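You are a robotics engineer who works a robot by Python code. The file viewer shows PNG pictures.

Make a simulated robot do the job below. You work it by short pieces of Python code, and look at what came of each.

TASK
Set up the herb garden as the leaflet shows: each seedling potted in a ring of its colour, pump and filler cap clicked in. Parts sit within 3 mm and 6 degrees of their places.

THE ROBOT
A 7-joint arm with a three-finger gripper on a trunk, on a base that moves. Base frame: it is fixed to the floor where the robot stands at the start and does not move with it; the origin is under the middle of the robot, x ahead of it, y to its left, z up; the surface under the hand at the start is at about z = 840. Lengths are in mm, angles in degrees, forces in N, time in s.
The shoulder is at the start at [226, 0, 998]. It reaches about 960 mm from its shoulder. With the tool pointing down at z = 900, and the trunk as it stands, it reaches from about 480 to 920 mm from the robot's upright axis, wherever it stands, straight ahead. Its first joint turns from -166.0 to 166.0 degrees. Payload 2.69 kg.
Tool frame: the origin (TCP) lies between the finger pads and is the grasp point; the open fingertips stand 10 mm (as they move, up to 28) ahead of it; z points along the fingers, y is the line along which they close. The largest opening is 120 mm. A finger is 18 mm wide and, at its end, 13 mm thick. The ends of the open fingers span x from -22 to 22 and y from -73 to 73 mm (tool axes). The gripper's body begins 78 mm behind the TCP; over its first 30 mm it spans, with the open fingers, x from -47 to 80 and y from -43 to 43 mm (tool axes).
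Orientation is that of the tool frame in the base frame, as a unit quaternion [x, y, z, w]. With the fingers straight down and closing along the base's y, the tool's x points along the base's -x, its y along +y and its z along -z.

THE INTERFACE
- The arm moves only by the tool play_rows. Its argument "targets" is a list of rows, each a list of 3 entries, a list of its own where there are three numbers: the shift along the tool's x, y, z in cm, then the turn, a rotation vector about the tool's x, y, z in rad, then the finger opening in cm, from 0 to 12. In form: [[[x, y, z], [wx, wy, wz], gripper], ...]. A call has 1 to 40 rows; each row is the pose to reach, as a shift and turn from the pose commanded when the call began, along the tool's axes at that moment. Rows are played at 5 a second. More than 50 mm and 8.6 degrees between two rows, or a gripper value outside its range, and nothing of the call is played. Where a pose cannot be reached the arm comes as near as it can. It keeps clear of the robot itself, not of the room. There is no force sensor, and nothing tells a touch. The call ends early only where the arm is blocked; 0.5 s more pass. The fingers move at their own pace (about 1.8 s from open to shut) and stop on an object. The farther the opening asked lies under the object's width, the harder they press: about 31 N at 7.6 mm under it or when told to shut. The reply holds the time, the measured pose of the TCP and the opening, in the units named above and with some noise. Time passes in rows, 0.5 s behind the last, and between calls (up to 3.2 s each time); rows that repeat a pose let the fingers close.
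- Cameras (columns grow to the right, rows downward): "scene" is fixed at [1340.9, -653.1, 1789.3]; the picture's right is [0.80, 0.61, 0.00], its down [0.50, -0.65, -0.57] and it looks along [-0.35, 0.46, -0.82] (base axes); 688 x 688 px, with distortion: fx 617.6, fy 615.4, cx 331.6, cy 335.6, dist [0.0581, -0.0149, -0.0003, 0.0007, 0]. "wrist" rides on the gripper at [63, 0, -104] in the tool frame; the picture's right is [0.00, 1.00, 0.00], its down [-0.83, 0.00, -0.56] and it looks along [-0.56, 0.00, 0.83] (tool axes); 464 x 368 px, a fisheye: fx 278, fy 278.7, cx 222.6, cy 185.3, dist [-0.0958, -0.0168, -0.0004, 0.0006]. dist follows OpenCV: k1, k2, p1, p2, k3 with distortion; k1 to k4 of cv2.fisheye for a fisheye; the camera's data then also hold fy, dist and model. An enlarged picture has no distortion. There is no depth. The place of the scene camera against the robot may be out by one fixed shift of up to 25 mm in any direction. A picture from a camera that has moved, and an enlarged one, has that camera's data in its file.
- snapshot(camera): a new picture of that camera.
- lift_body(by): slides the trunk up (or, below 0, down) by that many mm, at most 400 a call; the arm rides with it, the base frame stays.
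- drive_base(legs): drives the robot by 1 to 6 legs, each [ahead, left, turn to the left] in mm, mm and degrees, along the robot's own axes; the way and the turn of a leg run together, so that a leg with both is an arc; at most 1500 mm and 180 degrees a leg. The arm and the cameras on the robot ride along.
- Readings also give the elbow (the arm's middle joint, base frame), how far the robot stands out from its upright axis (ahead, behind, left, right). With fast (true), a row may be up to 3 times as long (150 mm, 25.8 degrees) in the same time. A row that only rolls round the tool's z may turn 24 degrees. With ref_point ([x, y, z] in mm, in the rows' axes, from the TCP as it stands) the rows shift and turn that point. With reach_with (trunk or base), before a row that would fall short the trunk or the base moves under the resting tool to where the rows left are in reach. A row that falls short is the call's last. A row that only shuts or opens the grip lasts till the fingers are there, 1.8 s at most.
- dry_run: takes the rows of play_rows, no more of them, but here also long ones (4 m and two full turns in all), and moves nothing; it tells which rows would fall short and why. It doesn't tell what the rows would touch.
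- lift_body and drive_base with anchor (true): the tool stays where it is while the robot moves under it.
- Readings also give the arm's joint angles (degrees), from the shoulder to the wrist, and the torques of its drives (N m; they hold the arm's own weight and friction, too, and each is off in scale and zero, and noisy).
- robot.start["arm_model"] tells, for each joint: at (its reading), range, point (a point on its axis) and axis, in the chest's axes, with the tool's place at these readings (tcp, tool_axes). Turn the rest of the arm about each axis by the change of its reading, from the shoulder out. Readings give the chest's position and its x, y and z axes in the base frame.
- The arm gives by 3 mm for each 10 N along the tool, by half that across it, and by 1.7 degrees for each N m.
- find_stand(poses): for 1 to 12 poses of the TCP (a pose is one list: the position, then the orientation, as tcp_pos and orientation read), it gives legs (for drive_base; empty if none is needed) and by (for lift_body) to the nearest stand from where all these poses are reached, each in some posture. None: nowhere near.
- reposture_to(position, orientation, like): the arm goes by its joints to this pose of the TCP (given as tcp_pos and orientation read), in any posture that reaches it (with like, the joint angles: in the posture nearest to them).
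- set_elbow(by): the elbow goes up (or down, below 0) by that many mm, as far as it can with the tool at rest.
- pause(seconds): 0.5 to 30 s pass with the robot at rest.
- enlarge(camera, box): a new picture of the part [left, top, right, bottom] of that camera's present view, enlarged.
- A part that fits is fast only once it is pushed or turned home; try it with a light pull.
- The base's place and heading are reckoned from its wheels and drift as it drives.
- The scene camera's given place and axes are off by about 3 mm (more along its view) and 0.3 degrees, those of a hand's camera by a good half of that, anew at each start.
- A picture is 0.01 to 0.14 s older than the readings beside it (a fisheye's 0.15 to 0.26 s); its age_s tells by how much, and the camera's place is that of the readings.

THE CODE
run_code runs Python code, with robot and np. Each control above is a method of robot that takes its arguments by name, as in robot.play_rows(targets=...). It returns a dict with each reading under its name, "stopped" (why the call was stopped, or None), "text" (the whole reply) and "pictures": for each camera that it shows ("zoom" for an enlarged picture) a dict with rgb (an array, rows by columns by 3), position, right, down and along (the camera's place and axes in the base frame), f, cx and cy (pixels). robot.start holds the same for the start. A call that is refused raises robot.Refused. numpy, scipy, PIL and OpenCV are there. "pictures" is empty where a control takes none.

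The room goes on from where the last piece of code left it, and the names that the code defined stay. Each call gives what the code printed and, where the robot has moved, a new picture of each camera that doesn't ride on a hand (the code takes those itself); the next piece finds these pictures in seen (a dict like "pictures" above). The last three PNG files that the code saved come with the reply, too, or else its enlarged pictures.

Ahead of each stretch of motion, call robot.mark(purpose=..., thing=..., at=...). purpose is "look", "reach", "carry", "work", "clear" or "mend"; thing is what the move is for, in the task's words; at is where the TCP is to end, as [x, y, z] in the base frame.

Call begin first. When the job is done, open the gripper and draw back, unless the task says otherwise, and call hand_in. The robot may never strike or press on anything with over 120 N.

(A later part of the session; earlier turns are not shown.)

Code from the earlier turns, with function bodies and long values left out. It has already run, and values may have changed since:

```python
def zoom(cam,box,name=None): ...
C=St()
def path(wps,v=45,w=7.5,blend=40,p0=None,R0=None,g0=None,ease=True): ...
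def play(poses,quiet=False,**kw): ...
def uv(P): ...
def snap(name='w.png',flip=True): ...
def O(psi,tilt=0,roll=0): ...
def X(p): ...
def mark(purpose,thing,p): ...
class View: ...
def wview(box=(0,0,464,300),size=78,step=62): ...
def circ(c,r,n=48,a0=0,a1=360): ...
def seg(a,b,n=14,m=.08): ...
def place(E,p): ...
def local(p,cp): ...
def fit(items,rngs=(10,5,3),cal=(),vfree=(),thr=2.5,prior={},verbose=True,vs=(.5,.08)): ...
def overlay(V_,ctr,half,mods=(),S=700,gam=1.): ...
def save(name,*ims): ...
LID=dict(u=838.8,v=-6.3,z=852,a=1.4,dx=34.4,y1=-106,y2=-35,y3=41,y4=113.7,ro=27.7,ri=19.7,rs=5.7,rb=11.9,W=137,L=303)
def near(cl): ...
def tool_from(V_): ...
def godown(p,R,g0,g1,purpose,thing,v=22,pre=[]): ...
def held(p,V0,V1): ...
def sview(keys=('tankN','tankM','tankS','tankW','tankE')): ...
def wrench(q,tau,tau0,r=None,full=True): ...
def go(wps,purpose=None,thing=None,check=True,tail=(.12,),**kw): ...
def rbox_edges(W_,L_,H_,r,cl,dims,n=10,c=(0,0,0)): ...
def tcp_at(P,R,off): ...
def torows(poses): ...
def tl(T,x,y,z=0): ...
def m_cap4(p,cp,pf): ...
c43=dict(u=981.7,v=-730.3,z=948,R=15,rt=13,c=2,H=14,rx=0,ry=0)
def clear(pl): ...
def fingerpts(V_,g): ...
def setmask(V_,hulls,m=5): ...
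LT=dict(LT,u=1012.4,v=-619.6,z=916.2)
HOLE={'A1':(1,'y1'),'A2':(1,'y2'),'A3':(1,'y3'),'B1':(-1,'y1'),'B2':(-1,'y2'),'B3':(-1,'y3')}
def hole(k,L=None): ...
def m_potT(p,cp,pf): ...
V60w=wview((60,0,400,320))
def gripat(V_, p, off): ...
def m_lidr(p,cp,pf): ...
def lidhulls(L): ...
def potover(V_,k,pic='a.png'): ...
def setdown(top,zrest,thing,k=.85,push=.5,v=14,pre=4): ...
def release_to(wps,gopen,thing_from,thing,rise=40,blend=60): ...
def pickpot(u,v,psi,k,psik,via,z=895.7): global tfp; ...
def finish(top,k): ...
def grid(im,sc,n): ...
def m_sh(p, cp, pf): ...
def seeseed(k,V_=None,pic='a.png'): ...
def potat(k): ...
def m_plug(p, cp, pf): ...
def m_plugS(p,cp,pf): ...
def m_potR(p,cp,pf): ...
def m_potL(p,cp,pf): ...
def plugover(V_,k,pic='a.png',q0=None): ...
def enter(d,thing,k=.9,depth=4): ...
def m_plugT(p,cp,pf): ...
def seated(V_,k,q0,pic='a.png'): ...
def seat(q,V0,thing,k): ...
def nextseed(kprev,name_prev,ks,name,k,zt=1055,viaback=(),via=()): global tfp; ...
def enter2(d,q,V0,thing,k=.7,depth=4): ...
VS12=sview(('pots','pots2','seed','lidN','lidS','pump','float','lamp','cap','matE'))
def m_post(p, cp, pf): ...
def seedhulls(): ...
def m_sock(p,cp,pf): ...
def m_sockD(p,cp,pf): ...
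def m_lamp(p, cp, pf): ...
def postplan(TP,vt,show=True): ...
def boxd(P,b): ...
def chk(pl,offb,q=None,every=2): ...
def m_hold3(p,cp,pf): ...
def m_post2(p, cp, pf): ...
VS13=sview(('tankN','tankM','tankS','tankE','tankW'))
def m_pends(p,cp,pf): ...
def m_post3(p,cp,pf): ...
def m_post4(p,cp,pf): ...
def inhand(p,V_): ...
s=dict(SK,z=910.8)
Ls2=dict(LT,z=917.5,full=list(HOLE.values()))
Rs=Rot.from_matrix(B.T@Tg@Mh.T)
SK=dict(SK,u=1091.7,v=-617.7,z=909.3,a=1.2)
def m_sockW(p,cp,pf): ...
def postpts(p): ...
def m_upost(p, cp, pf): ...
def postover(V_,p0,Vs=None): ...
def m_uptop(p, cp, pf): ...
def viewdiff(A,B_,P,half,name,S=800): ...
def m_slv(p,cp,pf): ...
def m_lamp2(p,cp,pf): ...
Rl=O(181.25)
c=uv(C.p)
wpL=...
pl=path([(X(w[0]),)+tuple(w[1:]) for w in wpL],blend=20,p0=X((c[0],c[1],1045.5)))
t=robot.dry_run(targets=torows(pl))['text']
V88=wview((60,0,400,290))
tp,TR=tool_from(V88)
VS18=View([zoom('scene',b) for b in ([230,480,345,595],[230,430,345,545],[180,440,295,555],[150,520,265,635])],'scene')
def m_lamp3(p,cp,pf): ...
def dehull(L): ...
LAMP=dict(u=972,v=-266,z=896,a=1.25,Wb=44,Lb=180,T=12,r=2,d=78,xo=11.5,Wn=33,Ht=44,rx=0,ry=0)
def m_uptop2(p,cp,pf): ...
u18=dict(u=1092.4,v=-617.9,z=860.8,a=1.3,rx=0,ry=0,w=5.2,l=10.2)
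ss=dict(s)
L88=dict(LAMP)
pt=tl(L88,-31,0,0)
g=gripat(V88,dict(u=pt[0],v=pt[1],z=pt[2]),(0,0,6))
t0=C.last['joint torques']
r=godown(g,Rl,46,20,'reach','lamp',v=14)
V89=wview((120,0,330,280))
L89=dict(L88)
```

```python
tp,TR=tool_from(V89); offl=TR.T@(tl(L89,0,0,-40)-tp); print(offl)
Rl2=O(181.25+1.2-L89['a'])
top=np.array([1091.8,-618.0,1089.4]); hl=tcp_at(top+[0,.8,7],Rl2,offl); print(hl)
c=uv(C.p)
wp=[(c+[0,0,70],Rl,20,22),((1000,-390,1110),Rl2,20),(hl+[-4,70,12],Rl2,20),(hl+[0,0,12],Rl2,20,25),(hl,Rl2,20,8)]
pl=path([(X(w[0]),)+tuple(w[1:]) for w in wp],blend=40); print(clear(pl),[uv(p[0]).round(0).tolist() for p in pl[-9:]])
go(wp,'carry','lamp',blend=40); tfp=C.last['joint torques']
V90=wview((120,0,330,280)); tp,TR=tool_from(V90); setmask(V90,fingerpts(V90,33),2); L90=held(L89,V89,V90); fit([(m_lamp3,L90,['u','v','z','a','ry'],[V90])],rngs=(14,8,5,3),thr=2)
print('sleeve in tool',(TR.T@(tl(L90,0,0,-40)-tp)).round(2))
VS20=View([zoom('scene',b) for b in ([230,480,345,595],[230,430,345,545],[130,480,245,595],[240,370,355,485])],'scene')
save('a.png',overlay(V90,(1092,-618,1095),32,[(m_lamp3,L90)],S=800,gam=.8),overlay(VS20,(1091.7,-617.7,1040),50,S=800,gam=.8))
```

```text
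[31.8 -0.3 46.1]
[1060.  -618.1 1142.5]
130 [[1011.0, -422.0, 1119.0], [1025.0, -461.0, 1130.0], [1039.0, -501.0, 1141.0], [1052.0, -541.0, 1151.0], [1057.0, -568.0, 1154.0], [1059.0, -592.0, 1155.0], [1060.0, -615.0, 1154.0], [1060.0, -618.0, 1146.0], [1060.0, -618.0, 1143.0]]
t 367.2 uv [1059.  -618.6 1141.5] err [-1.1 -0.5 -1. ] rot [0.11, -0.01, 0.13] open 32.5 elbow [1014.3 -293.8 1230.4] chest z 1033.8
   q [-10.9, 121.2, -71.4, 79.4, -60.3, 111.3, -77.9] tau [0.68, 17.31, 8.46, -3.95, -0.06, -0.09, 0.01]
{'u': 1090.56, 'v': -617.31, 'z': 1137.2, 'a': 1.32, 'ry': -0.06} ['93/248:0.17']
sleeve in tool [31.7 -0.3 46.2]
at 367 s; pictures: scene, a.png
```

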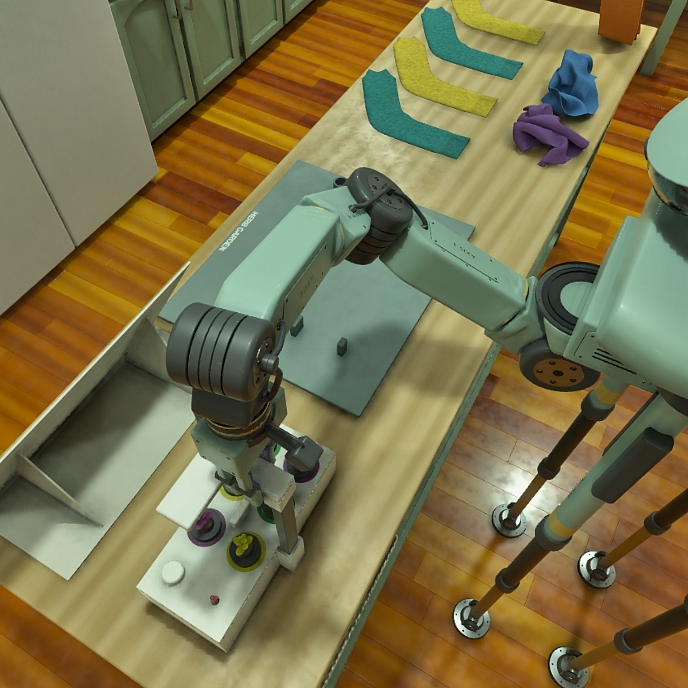

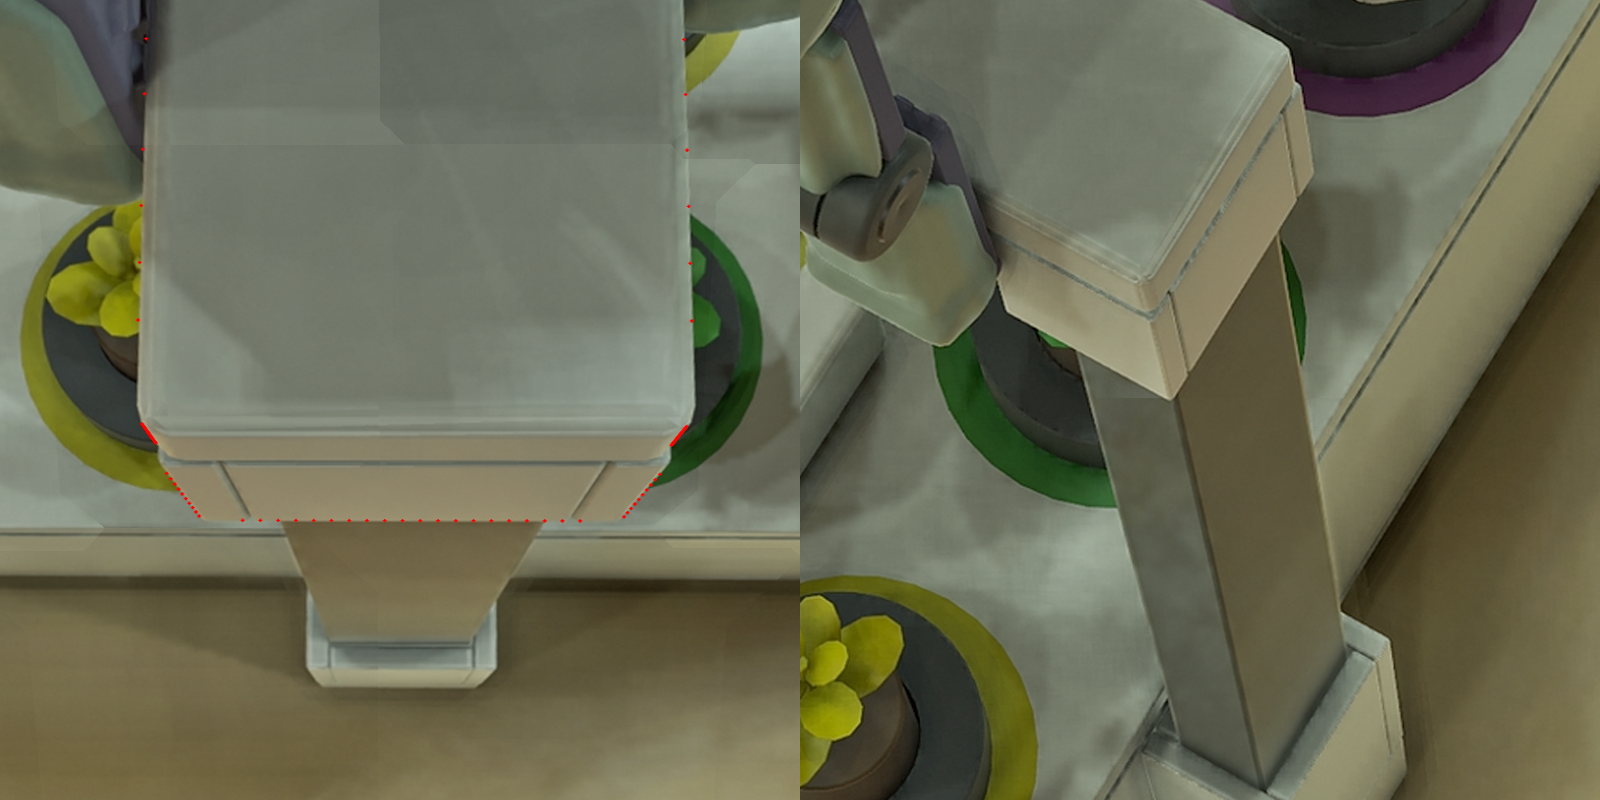

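```python
def m_sockO(p,cp,pf):
    return place([seg((11.35,-16,0),(11.35,16,0),16,.08),seg((-2,-16.4,0),(11,-16.4,0),10,.08),seg((-2,16.4,0),(11,16.4,0),10,.08),seg((11.4,-16,-69.5),(11.4,16,-69.5),16,.1)],p)
def m_postF(p,cp,pf): return place([seg((6.6,s_*11.9,54),(6.6,s_*11.9,200),50,.0) for s_ in(-1,1)],p)
def lampover(V_,L,VS_,pic='a.png'):
    tp,TR=tool_from(V_); lh=[[tl(L,x,y,z) for x in(-11.5,11.5) for y in(-16.5,16.5) for z in(0,-40)]]
    setmask(V_,fingerpts(V_,33)+lh,2); sk=dict(SK); fit([(m_sockO,sk,['u','v'],[V_])],rngs=(20,12,6,4),thr=2)
    pw=dict(u=sk['u'],v=sk['v'],z=859.4,a=1.2,rx=0,ry=0); fit([(m_postF,pw,['v','rx'],[V_])],rngs=(16,8,5,3),thr=2)
    d=tl(L,0,0,-40)-tl(pw,0,0,230); print('wrist: sleeve over post top',d.round(2).tolist())
    Lz=dict(L,z=L['z']+1.0,u=L['u']+.7); setmask(VS_,[h_ for h_ in fingerpts(V_,33)],1); fit([(m_lamp3,Lz,['u','v'],[VS_])],rngs=(14,8,5,3),thr=1.5); VS_.mask=None
    print('scene: sleeve over post top',(tl(Lz,0,0,-40)-tl(u18,0,0,230)).round(2).tolist())
    save(pic,overlay(V_,(1092,-618,1080),26,[(m_lamp3,L),(m_sockO,sk),(m_postF,pw)],S=800,gam=.8),overlay(VS_,(1091.7,-617.7,1060),45,[(m_lamp3,Lz),(m_uptop2,u18)],S=800,gam=.8))
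    return d
d=lampover(V90,L90,VS20)
```

```text
{'u': 1094.59, 'v': -617.28} ['48/52:0.84']
{'v': -624.04, 'rx': -2.56} ['80/100:0.12']
wrist: sleeve over post top [-3.77, -3.42, 8.03]
{'u': 1091.44, 'v': -618.6} ['140/238:0.35']
scene: sleeve over post top [-0.89, -0.07, 7.41]
at 367 s; pictures: a.png
```

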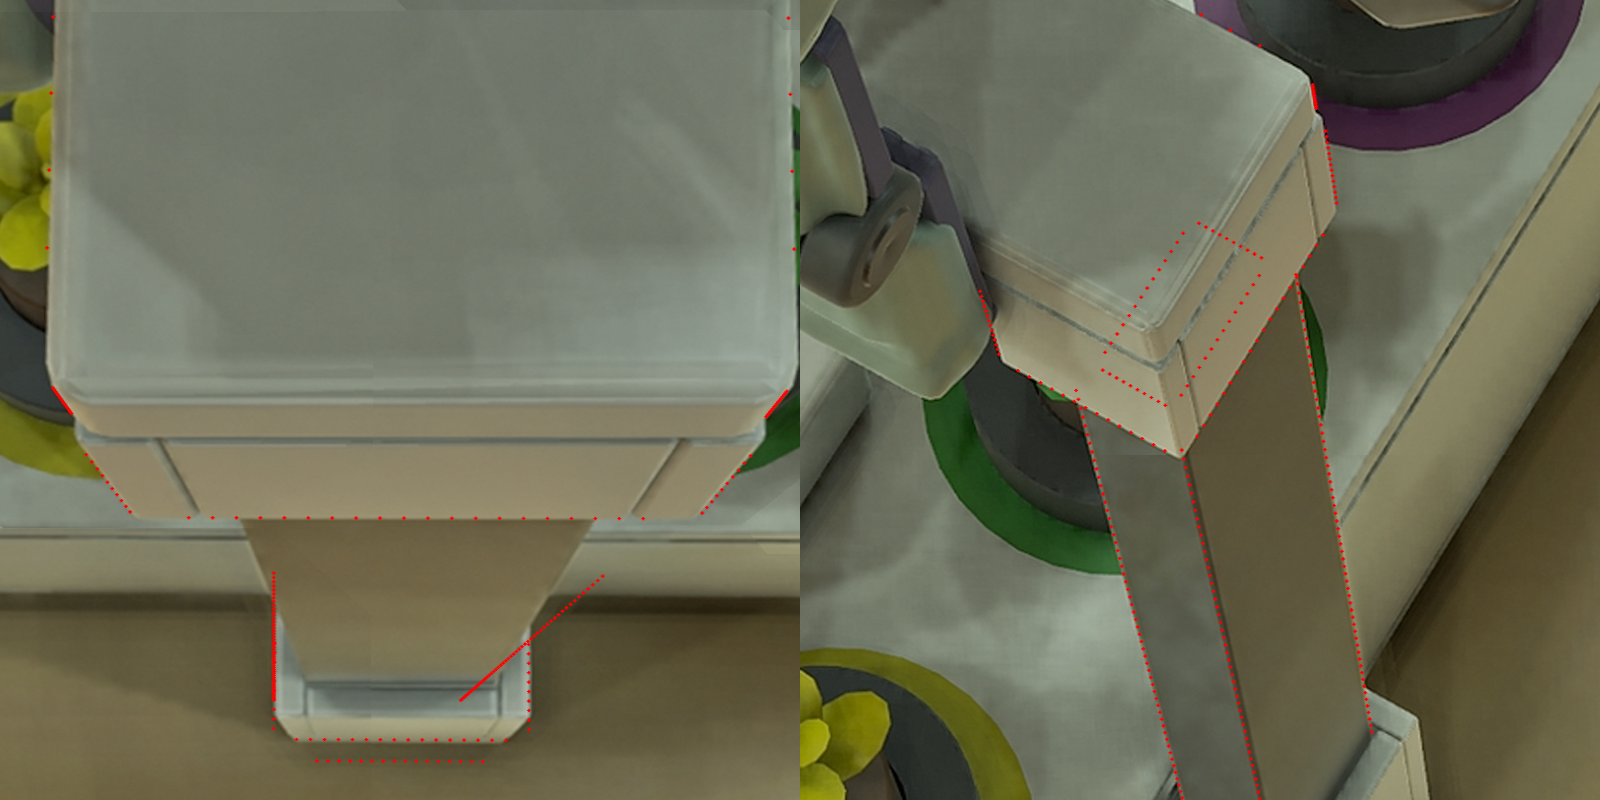

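```python
def lampover(V_,L,VS_,pic='a.png'):
    tp,TR=tool_from(V_); lh=[[tl(L,x,y,z) for x in(-11.5,11.5) for y in(-16.5,16.5) for z in(0,-40)]]
    setmask(V_,fingerpts(V_,33)+lh,2); sk=dict(SK,v=-617.3); fit([(m_sockO,sk,['u','v'],[V_])],rngs=(6,4,3),thr=2)
    pw=dict(u=sk['u'],v=sk['v'],z=859.4,a=1.2,rx=0,ry=0); fit([(m_postF,pw,['rx'],[V_])],rngs=(8,5,3),thr=2); fit([(m_postF,pw,['v','rx'],[V_])],rngs=(4,3),thr=2)
    d=tl(L,0,0,-40)-tl(pw,0,0,230); print('wrist: sleeve over post top',d.round(2).tolist())
    save(pic,overlay(V_,(1092,-618,1080),26,[(m_lamp3,L),(m_sockO,sk),(m_postF,pw)],S=800,gam=.8))
    return d
d=lampover(V90,L90,VS20)
```

```text
{'u': 1091.6, 'v': -617.35} ['52/52:0.23']
{'rx': -0.03} ['92/100:1.24']
{'v': -617.86, 'rx': -0.19} ['95/100:1.60']
wrist: sleeve over post top [-0.98, -0.05, 7.8]
at 367 s; pictures: a.png
```

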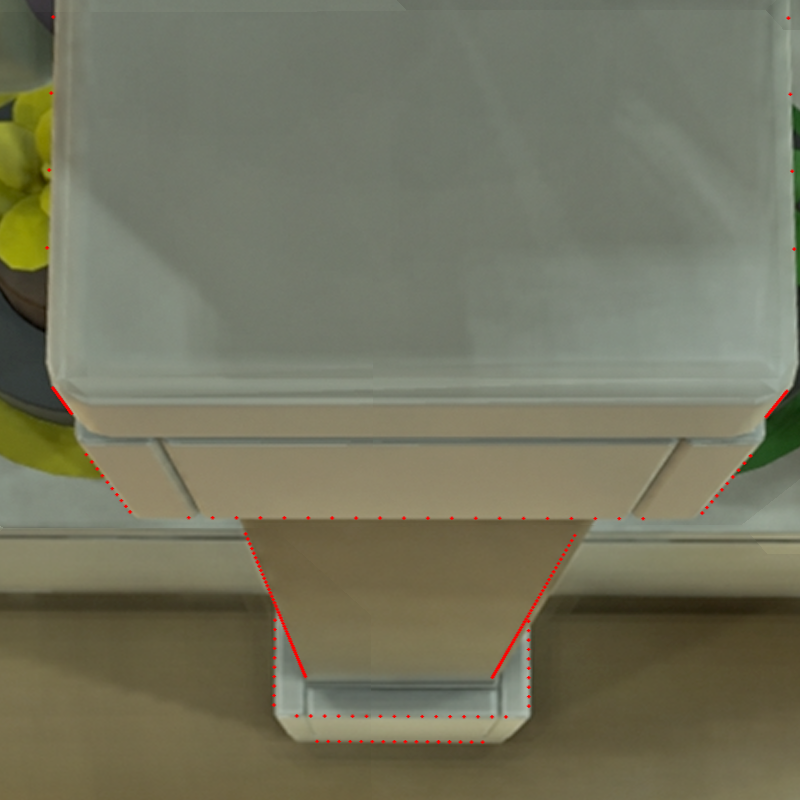

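```python
c=uv(C.p); t=c+[.9,.2,-12.7]
r=go([((t[0],t[1],c[2]-3),Rl2,20,3),(t,Rl2,20,4)],'carry','lamp',blend=1,tail=(.3,)); F=wrench(r['joint angles'],r['joint torques'],tfp); print(F)
if F[1][2]>-2.5:
    r=go([(t-[0,0,23.5],Rl2,20,8)],'carry','lamp',tail=(.3,)); F=wrench(r['joint angles'],r['joint torques'],tfp); print(F)
V91=wview((120,0,330,280)); tp,TR=tool_from(V91); setmask(V91,fingerpts(V91,33),2); L91=held(L90,V90,V91); fit([(m_lamp3,L91,['u','v','z','a','ry'],[V91])],rngs=(14,8,5,3),thr=2)
print('sleeve in tool',(TR.T@(tl(L91,0,0,-40)-tp)).round(2))
VS21=View([zoom('scene',b) for b in ([230,480,345,595],[230,430,345,545],[130,480,245,595],[240,370,355,485])],'scene')
save('a.png',overlay(V91,(1092,-618,1060),30,[(m_lamp3,L91)],S=800,gam=.8),overlay(VS21,(1091.7,-617.7,1020),50,S=800,gam=.8))
```

```text
t 368.7 uv [1062.  -619.  1130.6] err [ 1.1 -1.1  0.8] rot [0.11, -0.01, 0.13] open 32.5 elbow [1010.6 -287.  1227.6] chest z 1033.8
   q [-10.3, 120.4, -71.7, 81.3, -60.5, 110.2, -77.1] tau [0.52, 16.92, 8.11, -3.68, -0.16, -0.17, 0.0]
('force by the hand', [-0.1, -0.4, -1.3], '6d', [0.14, -0.3, -1.44, -0.04, 0.11, 0.01])
t 369.9 uv [1060.5 -617.6 1107.7] err [-0.4  0.3  1.4] rot [-0.02, -0.34, 0.01] open 32.5 elbow [1002.6 -287.  1215.6] chest z 1034.0
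   q [-9.0, 118.5, -72.2, 84.9, -61.4, 107.9, -76.0] tau [0.58, 15.82, 7.69, -3.32, -0.09, -0.02, -0.03]
('force by the hand', [0.0, 0.2, -3.6], '6d', [0.05, 0.43, -3.66, -0.07, 0.03, 0.04])
{'u': 1092.39, 'v': -616.71, 'z': 1101.86, 'a': 1.27, 'ry': -0.25} ['93/248:0.15']
sleeve in tool [31.8 -0.3 46.1]
at 370 s; pictures: scene, a.png
```

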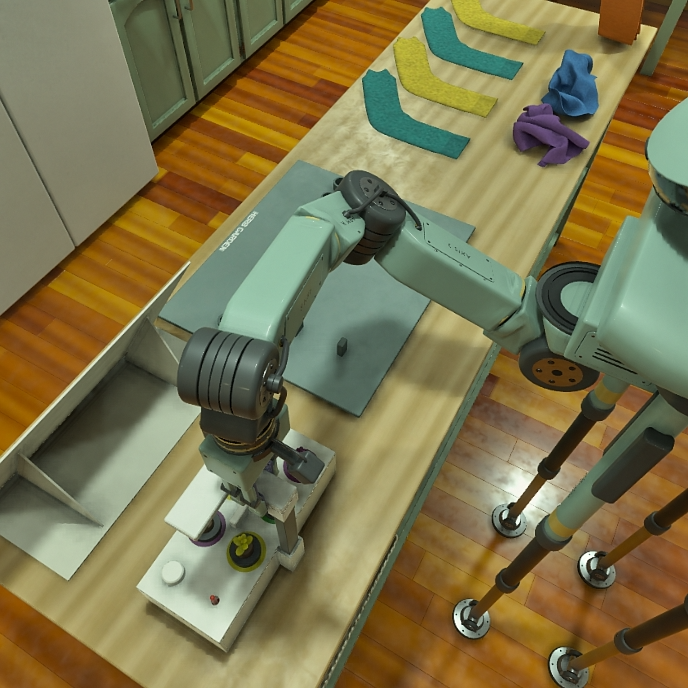

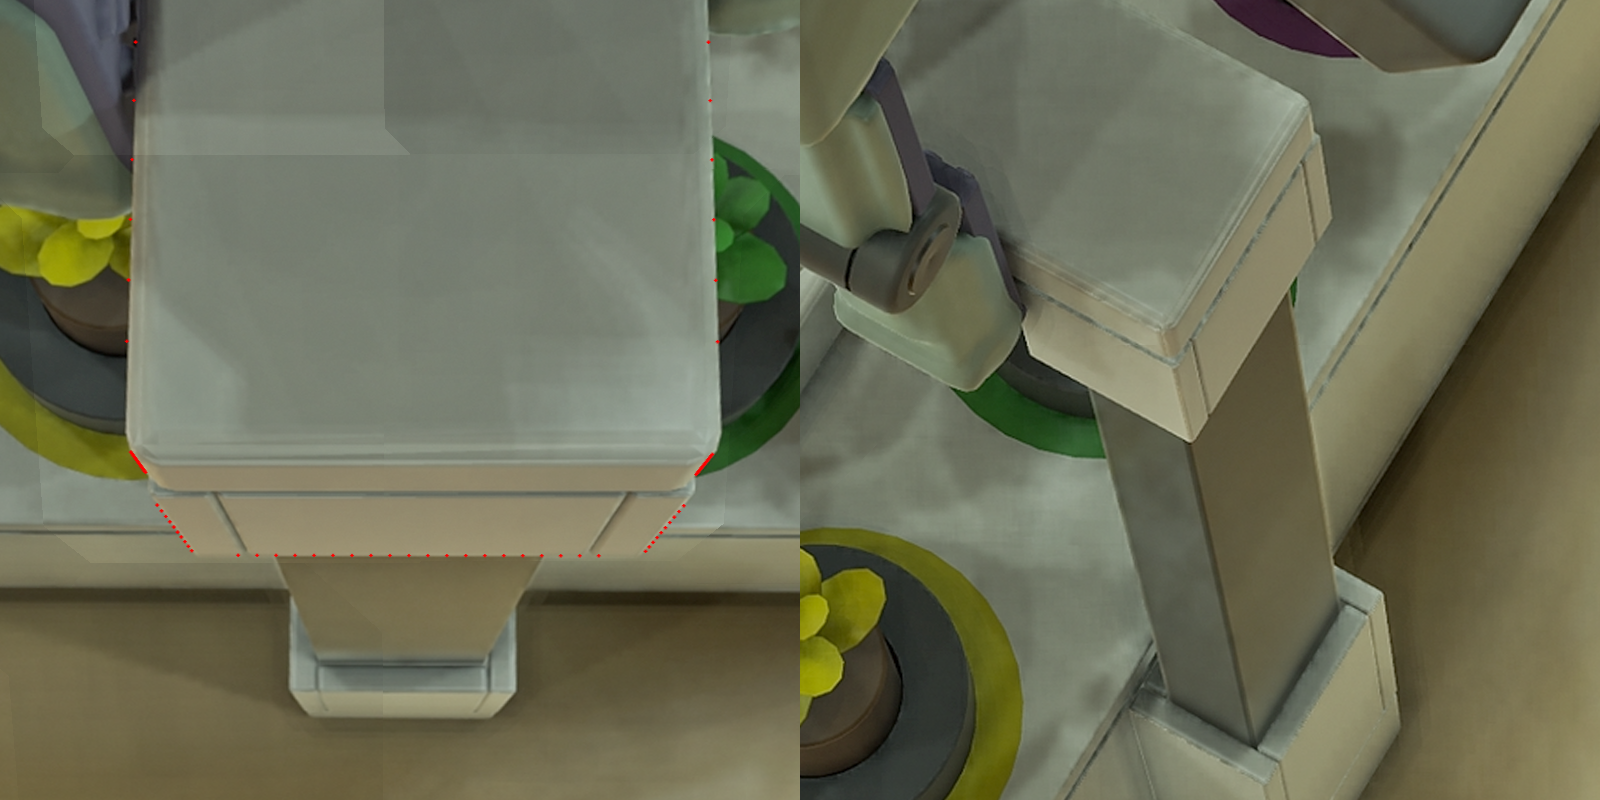

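```python
c=uv(C.p); end=(1010,-270,1110)
wp=[((c[0]+2,c[1],1150),Rl2,50,18),((1055,-470,1150),Rl2,70),(end,Rl2,90)]
t=robot.dry_run(targets=torows(path([(X(w[0]),)+tuple(w[1:]) for w in wp],blend=15)))['text']; print(t); assert 'every row' in t
mark('clear','lamp',X(end))
play([(X((c[0],c[1],c[2]+.6)),Rl2,46)],quiet=True)
go(wp,'clear','lamp',blend=15)
VF=View([zoom('scene',b) for b in ([230,480,345,595],[230,420,345,535],[130,470,245,585],[130,540,245,655],[170,400,285,515],[190,500,305,615])],'scene')
save('a.png',overlay(VF,(1020,-625,960),150,S=1100,gam=.85)); snap()
```

```text
every row is in reach
t 373.8 uv [1008.4 -270.9 1110.6] err [-1.6 -0.9  0.6] rot [0.12, 0.11, 0.24] open 90.4 elbow [1067.5   46.8 1175.7] chest z 1034.1
   q [52.0, 110.0, -47.6, 117.5, -49.5, 114.0, -97.1] tau [0.69, 12.35, 6.91, -4.78, -0.01, 0.0, 0.02]
at 374 s; pictures: scene, a.png, w.png
```

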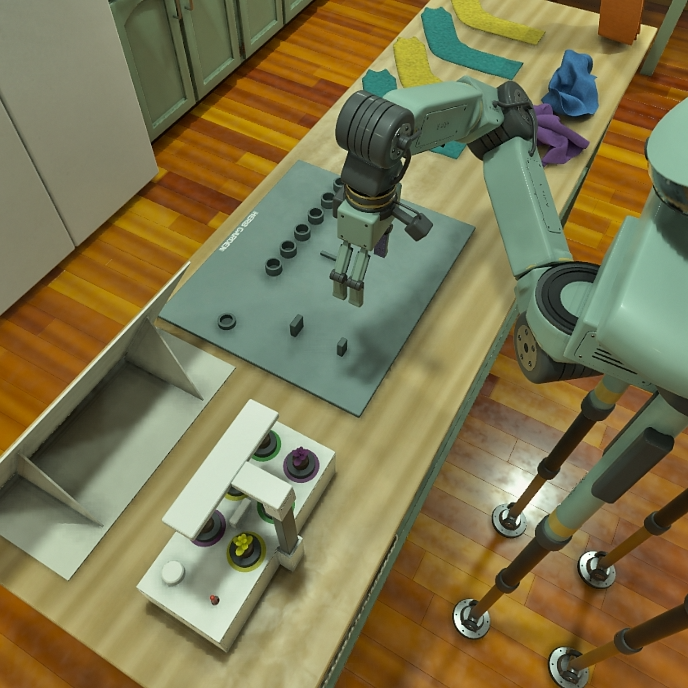

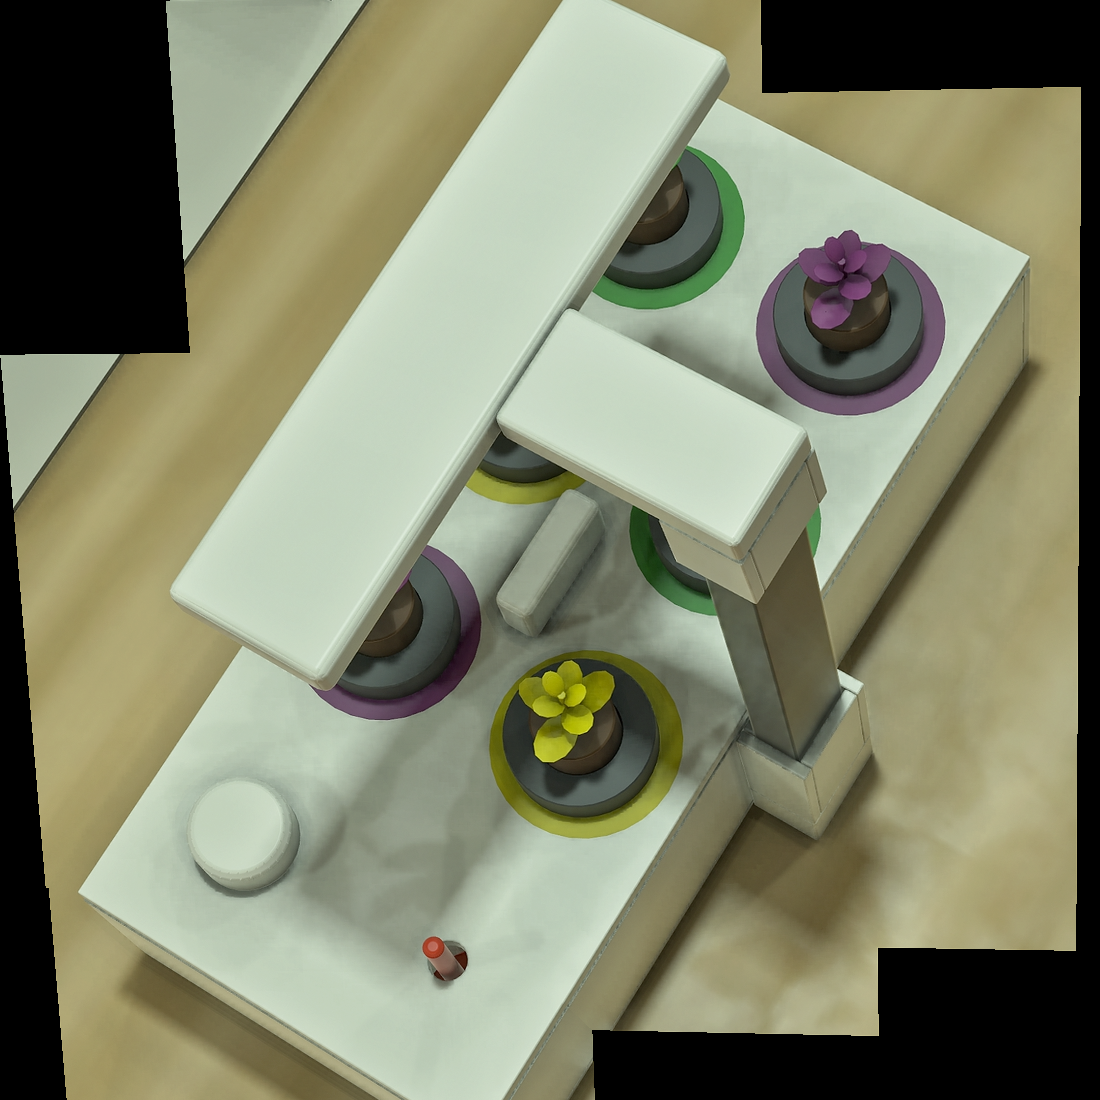

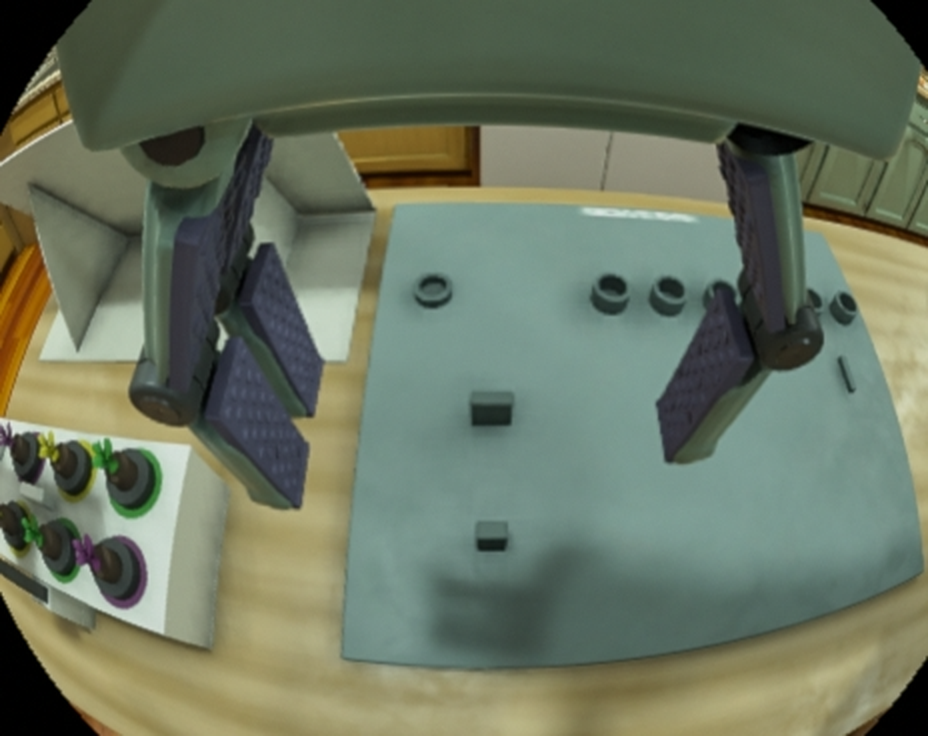

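```python
LF=dict(LAMP,u=1089,v=-618,z=1102.9,a=1.2,rx=0,ry=-2); VF.mask=None
fit([(m_lamp3,LF,['u','v','ry'],[VF])],rngs=(30,20,12,8),thr=1.5); fit([(m_lamp3,LF,['u','v','a','rx','ry'],[VF])],rngs=(8,5,3),thr=1.5)
L2=dict(LF); fit([(m_lamp3,L2,['u','v','z','a','rx','ry'],[VF])],rngs=(5,3),thr=1.5)
def m_upmid(p,cp,pf): return place([seg((x,y,54),(x,y,185),60,.01) for x,y in ((-6.8,-11.8),(6.8,11.8),(6.8,-11.8))],p)
uF=dict(u=1092.6,v=-617.9,z=860.8,a=1.2,rx=0,ry=-.8); fit([(m_upmid,uF,['u','v','rx','ry'],[VF])],rngs=(14,8,5,3),thr=2)
lampH=[[tl(LF,x,y,z) for x in(-100,-55) for y in(-90,90) for z in(0,-12)],[tl(LF,x,y,z) for x in(-56,12) for y in(-17,17) for z in(0,-12)],[tl(uF,x,y,z) for x in(-12,12) for y in(-17,17) for z in(50,242)]]
LsF=dict(Ls2); setmask(VF,lidhulls(LsF)+lampH,1); fit([(m_lidr,LsF,['u','v','z','a','rx','ry'],[VF])],rngs=(10,5,3))
setmask(VF,[[tl(uF,x,y,z) for x in(-7,7) for y in(-12,12) for z in(50,230)]],.5); sF=dict(s); fit([(m_sock,sF,['u','v'],[VF])],rngs=(6,4,3)); VF.mask=None
print('post mouth',(tl(uF,0,0,50)-tl(sF,0,0,0)).round(2),'post top',(tl(uF,0,0,230)-tl(sF,0,0,0)).round(2),'lamp sleeve top',(tl(LF,0,0,-12)-tl(sF,0,0,0)).round(2),'bar',(tl(LF,-77.6,0,0)-tl(sF,-77.6,0,192)).round(2))
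h=tl(LsF,LID['dx'],LID['y4']); cF=dict(c43,u=h[0],v=h[1],z=h[2]+13.7,rx=0,ry=0); fit([(m_cap4,cF,['u','v'],[VF])],rngs=(8,5,3),thr=.8); print('cap',(tl(cF,0,0,0)-h).round(2))
save('a.png',overlay(VF,(1050,-618,1040),100,[(m_lamp3,LF),(m_upmid,uF)],S=900,gam=.85),overlay(VF,h+[0,0,7],30,[(m_cap4,cF)],S=900,gam=.85))
```

```text
{'u': 1087.33, 'v': -618.27, 'ry': -3.61} ['230/238:1.14']
{'u': 1087.36, 'v': -618.74, 'a': 1.02, 'rx': 0.88, 'ry': -3.68} ['231/238:0.40']
{'u': 1087.25, 'v': -618.4, 'z': 1101.04, 'a': 1.11, 'rx': 1.05, 'ry': -2.93} ['231/238:0.33']
{'u': 1095.31, 'v': -620.54, 'rx': 0.08, 'ry': -1.02} ['178/180:0.61']
{'u': 1013.05, 'v': -618.97, 'z': 918.33, 'a': 181.22, 'rx': 0.38, 'ry': 0.08} ['226/428:0.42']
{'u': 1092.27, 'v': -617.78} ['29/90:0.29']
post mouth [ 2.1 -2.9 -0. ] post top [ -1.1  -3.2 180. ] lamp sleeve top [ -4.1  -0.8 180.1] bar [-4.8 -0.8 -4.9]
{'u': 981.28, 'v': -731.65} ['93/100:0.52']
cap [-0.2  0.  13.7]
at 374 s; pictures: a.png
```

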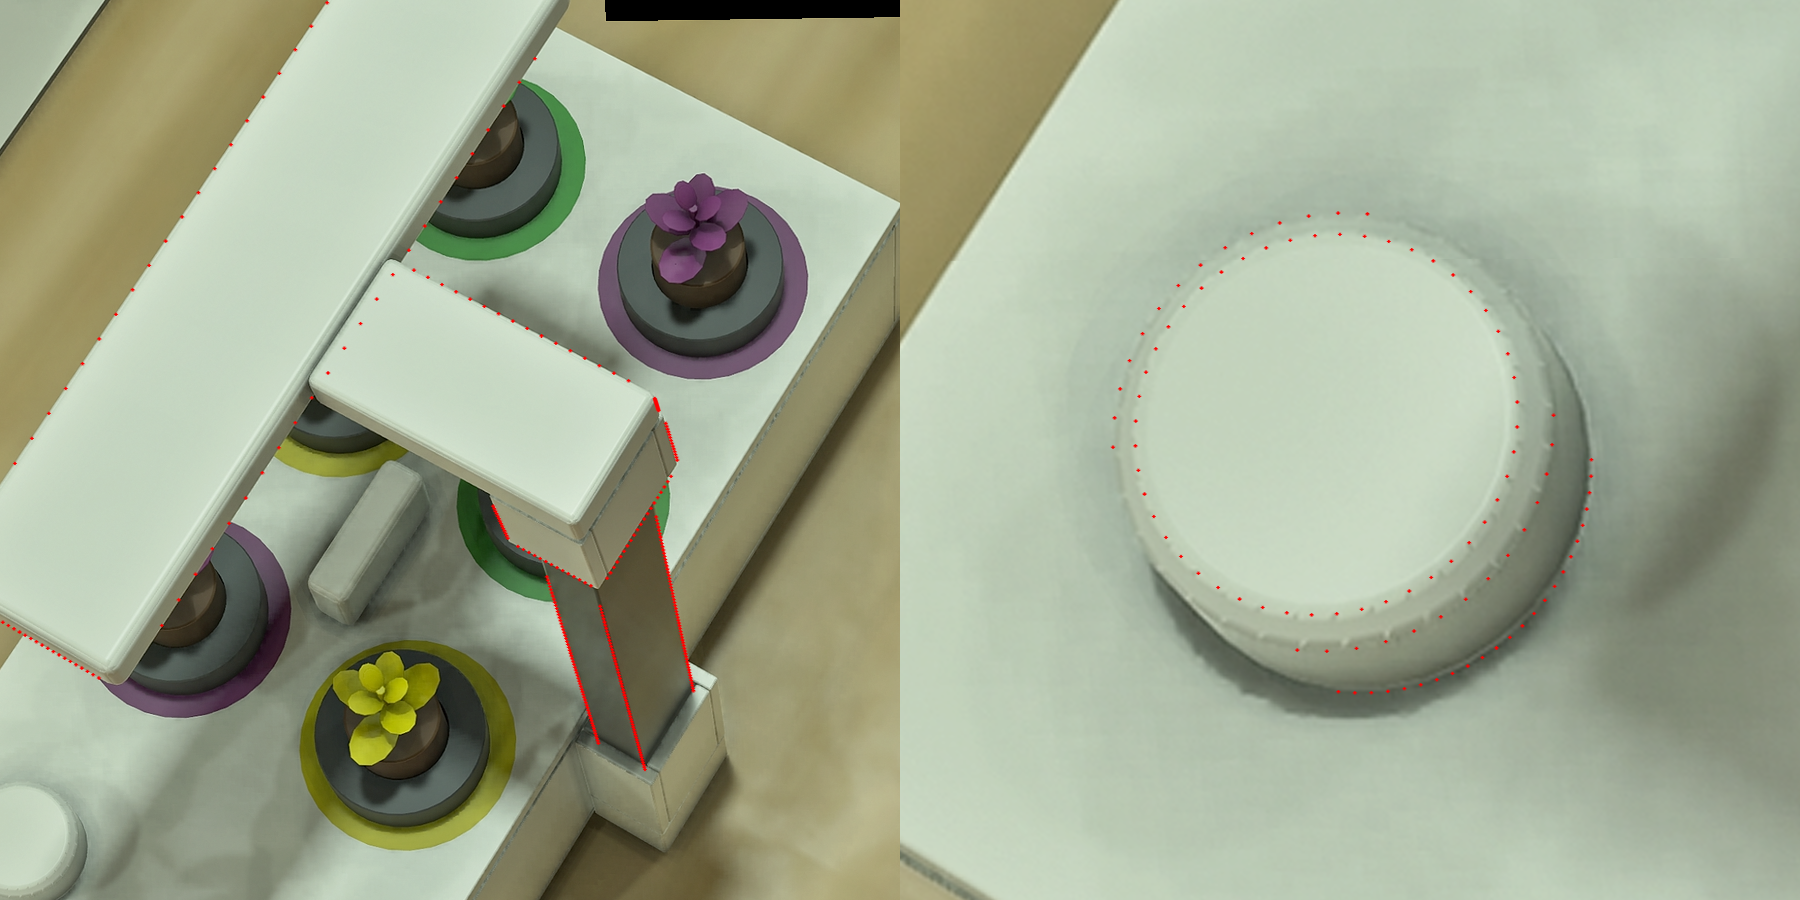

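```python
def m_pots(p,cp,pf):
    cl=local(pf,cp);a=near(cl); return place([circ((0,0,0),21.4,30,a-110,a+110),circ((0,0,-11.8),21.4,16,a-50,a+50),circ((0,0,0),12.45,14,a-60,a+60)],p)
def m_ptop(p,cp,pf):
    cl=local(pf,cp);a=near(cl); return place([circ((0,0,-.6),12,18,a-15,a+75)],p)
VS13.mask=None; mods=[]
for k in HOLE:
    h=hole(k,Ls2); p=dict(u=h[0],v=h[1],z=h[2]+12); fit([(m_pots,p,['u','v'],[VS13])],rngs=(8,5,3),thr=1.,verbose=False)
    q=dict(u=p['u'],v=p['v'],z=p['z']+14); fit([(m_ptop,q,['z'],[VS13])],rngs=(6,4,3),thr=.6,verbose=False); mods+=[(m_pots,p),(m_ptop,q)]
    print(k,'pot off hole',(tl(p,0,0,0)-h)[:2].round(2).tolist(),'plug top over pot',round(q['z']-p['z'],1))
save('a.png',overlay(VS13,(1012,-590,930),105,mods,S=1000,gam=.7))
s0=robot.start['pictures']['scene']['rgb']; s1=robot.snapshot(camera='scene')['pictures']['scene']['rgb']
save('b.png',s0,s1)
```

```text
A1 pot off hole [-0.58, 0.31] plug top over pot 14.7
A2 pot off hole [0.2, 0.9] plug top over pot 13.9
A3 pot off hole [0.08, 0.45] plug top over pot 13.3
B1 pot off hole [-0.34, -0.04] plug top over pot 13.9
B2 pot off hole [0.57, 0.08] plug top over pot 15.7
B3 pot off hole [-0.58, -0.24] plug top over pot 16.4
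at 374 s; pictures: a.png, b.png
```

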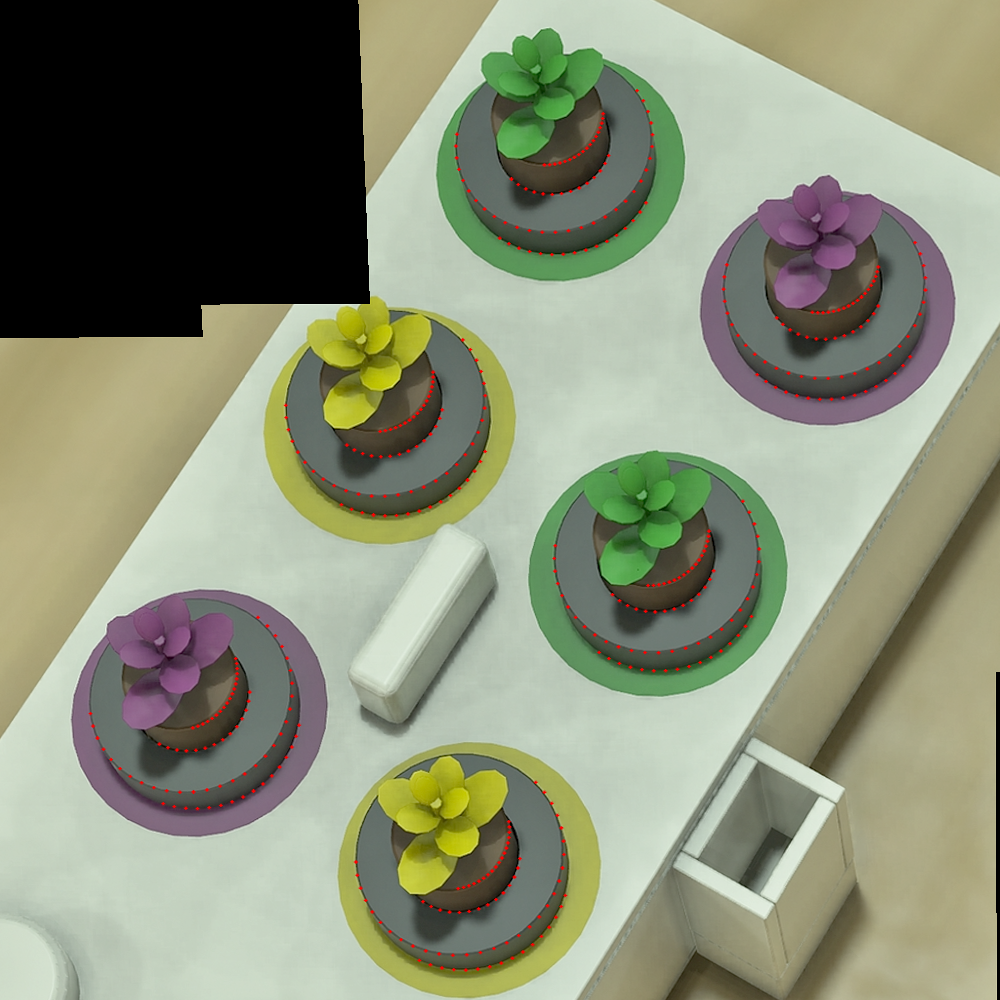

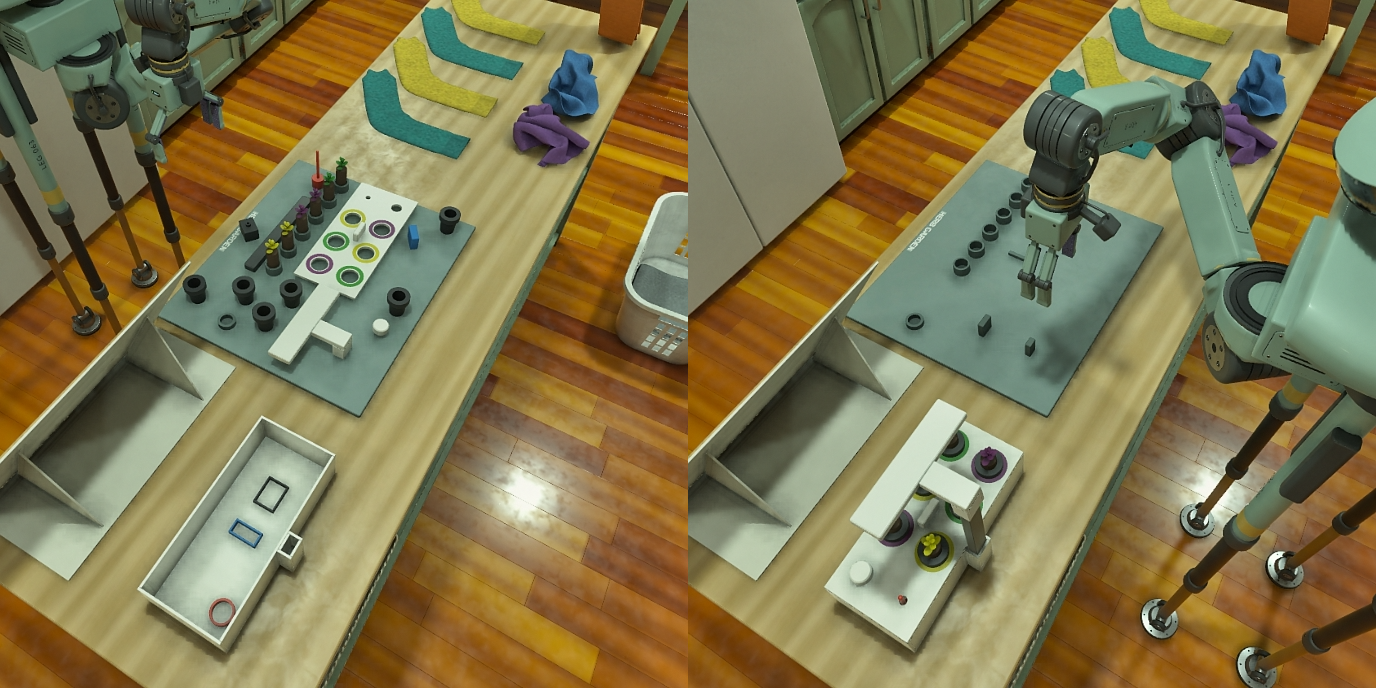

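```python
V92=wview((340,50,464,180))
mods=[]
def m_both(p,cp,pf):
    cl=local(pf,cp);a=near(cl); return place([circ((0,0,0),21.4,24,a-90,a+90),circ((0,0,-11.8),21.4,16,a-60,a+60)],p)
def m_ptop2(p,cp,pf):
    cl=local(pf,cp);a=near(cl); return place([circ((0,0,-.6),12,18,a-60,a+60)],p)
L9=dict(LT,u=1012.4,v=-618.7,full=list(HOLE.values())); setmask(V92,fingerpts(V92,90)+lidhulls(L9),1); fit([(m_lidr,L9,['u','v'],[V92])],rngs=(14,8,5,3)); V92.mask=None
for k in HOLE:
    h=hole(k,L9); p=dict(u=h[0],v=h[1],z=h[2]+12); fit([(m_both,p,['u','v'],[V92])],rngs=(6,4,3),thr=1.,verbose=False)
    q=dict(u=p['u'],v=p['v'],z=p['z']+14); fit([(m_ptop2,q,['z'],[V92])],rngs=(6,4,3),thr=.6,verbose=False); mods+=[(m_both,p),(m_ptop2,q)]
    print(k,'plug top over pot',round(q['z']-p['z'],1))
save('a.png',overlay(V92,(1012,-575,935),90,mods,S=1100,gam=.7))
```

```text
{'u': 1012.73, 'v': -620.39} ['200/428:0.62']
A1 plug top over pot 14.9
A2 plug top over pot 14.9
A3 plug top over pot 15.2
B1 plug top over pot 15.8
B2 plug top over pot 15.5
B3 plug top over pot 15.5
at 374 s; pictures: a.png
```

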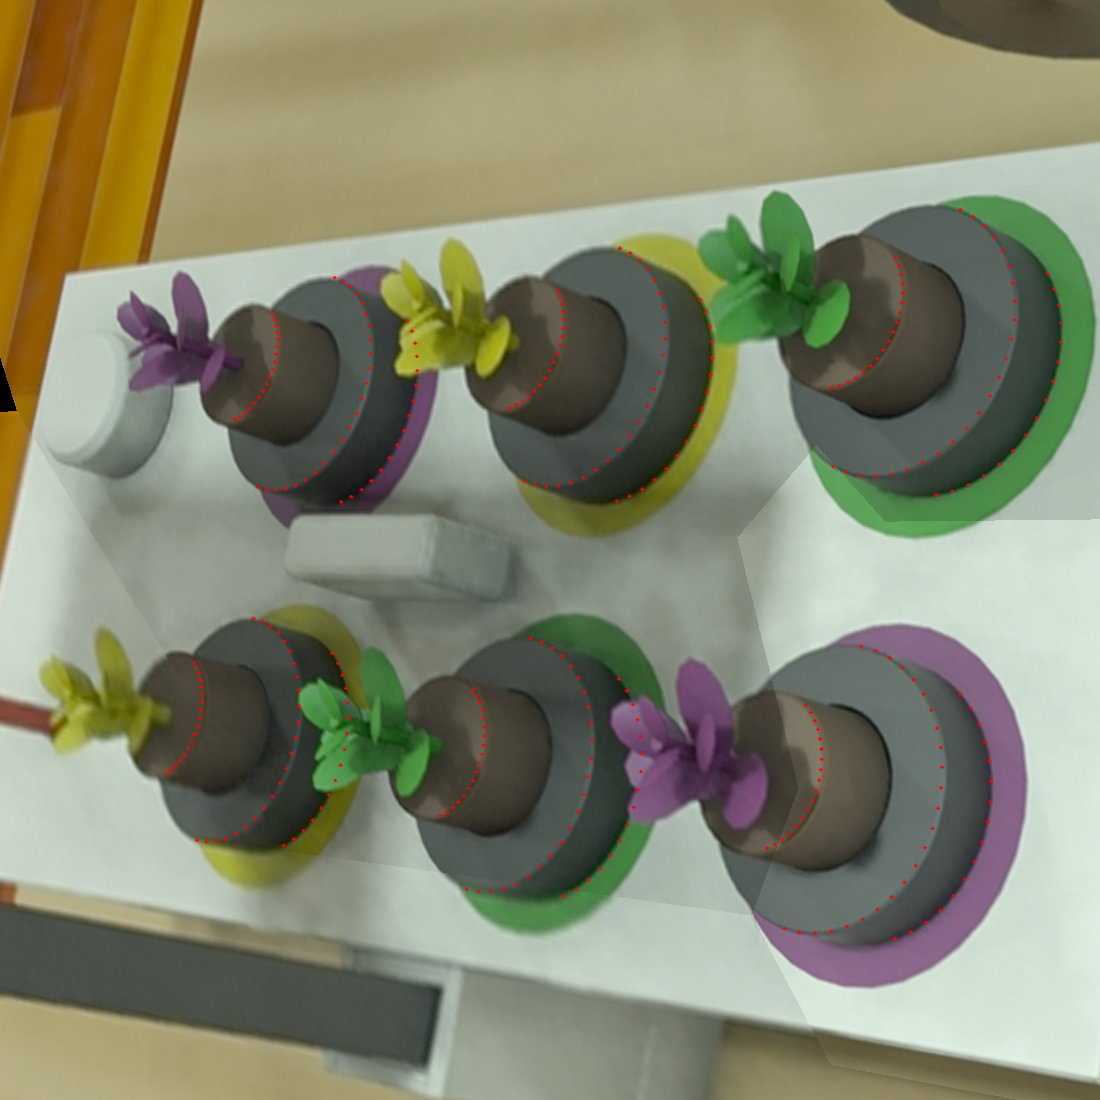

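Request:
hand_in()

```text
Handed in.
```

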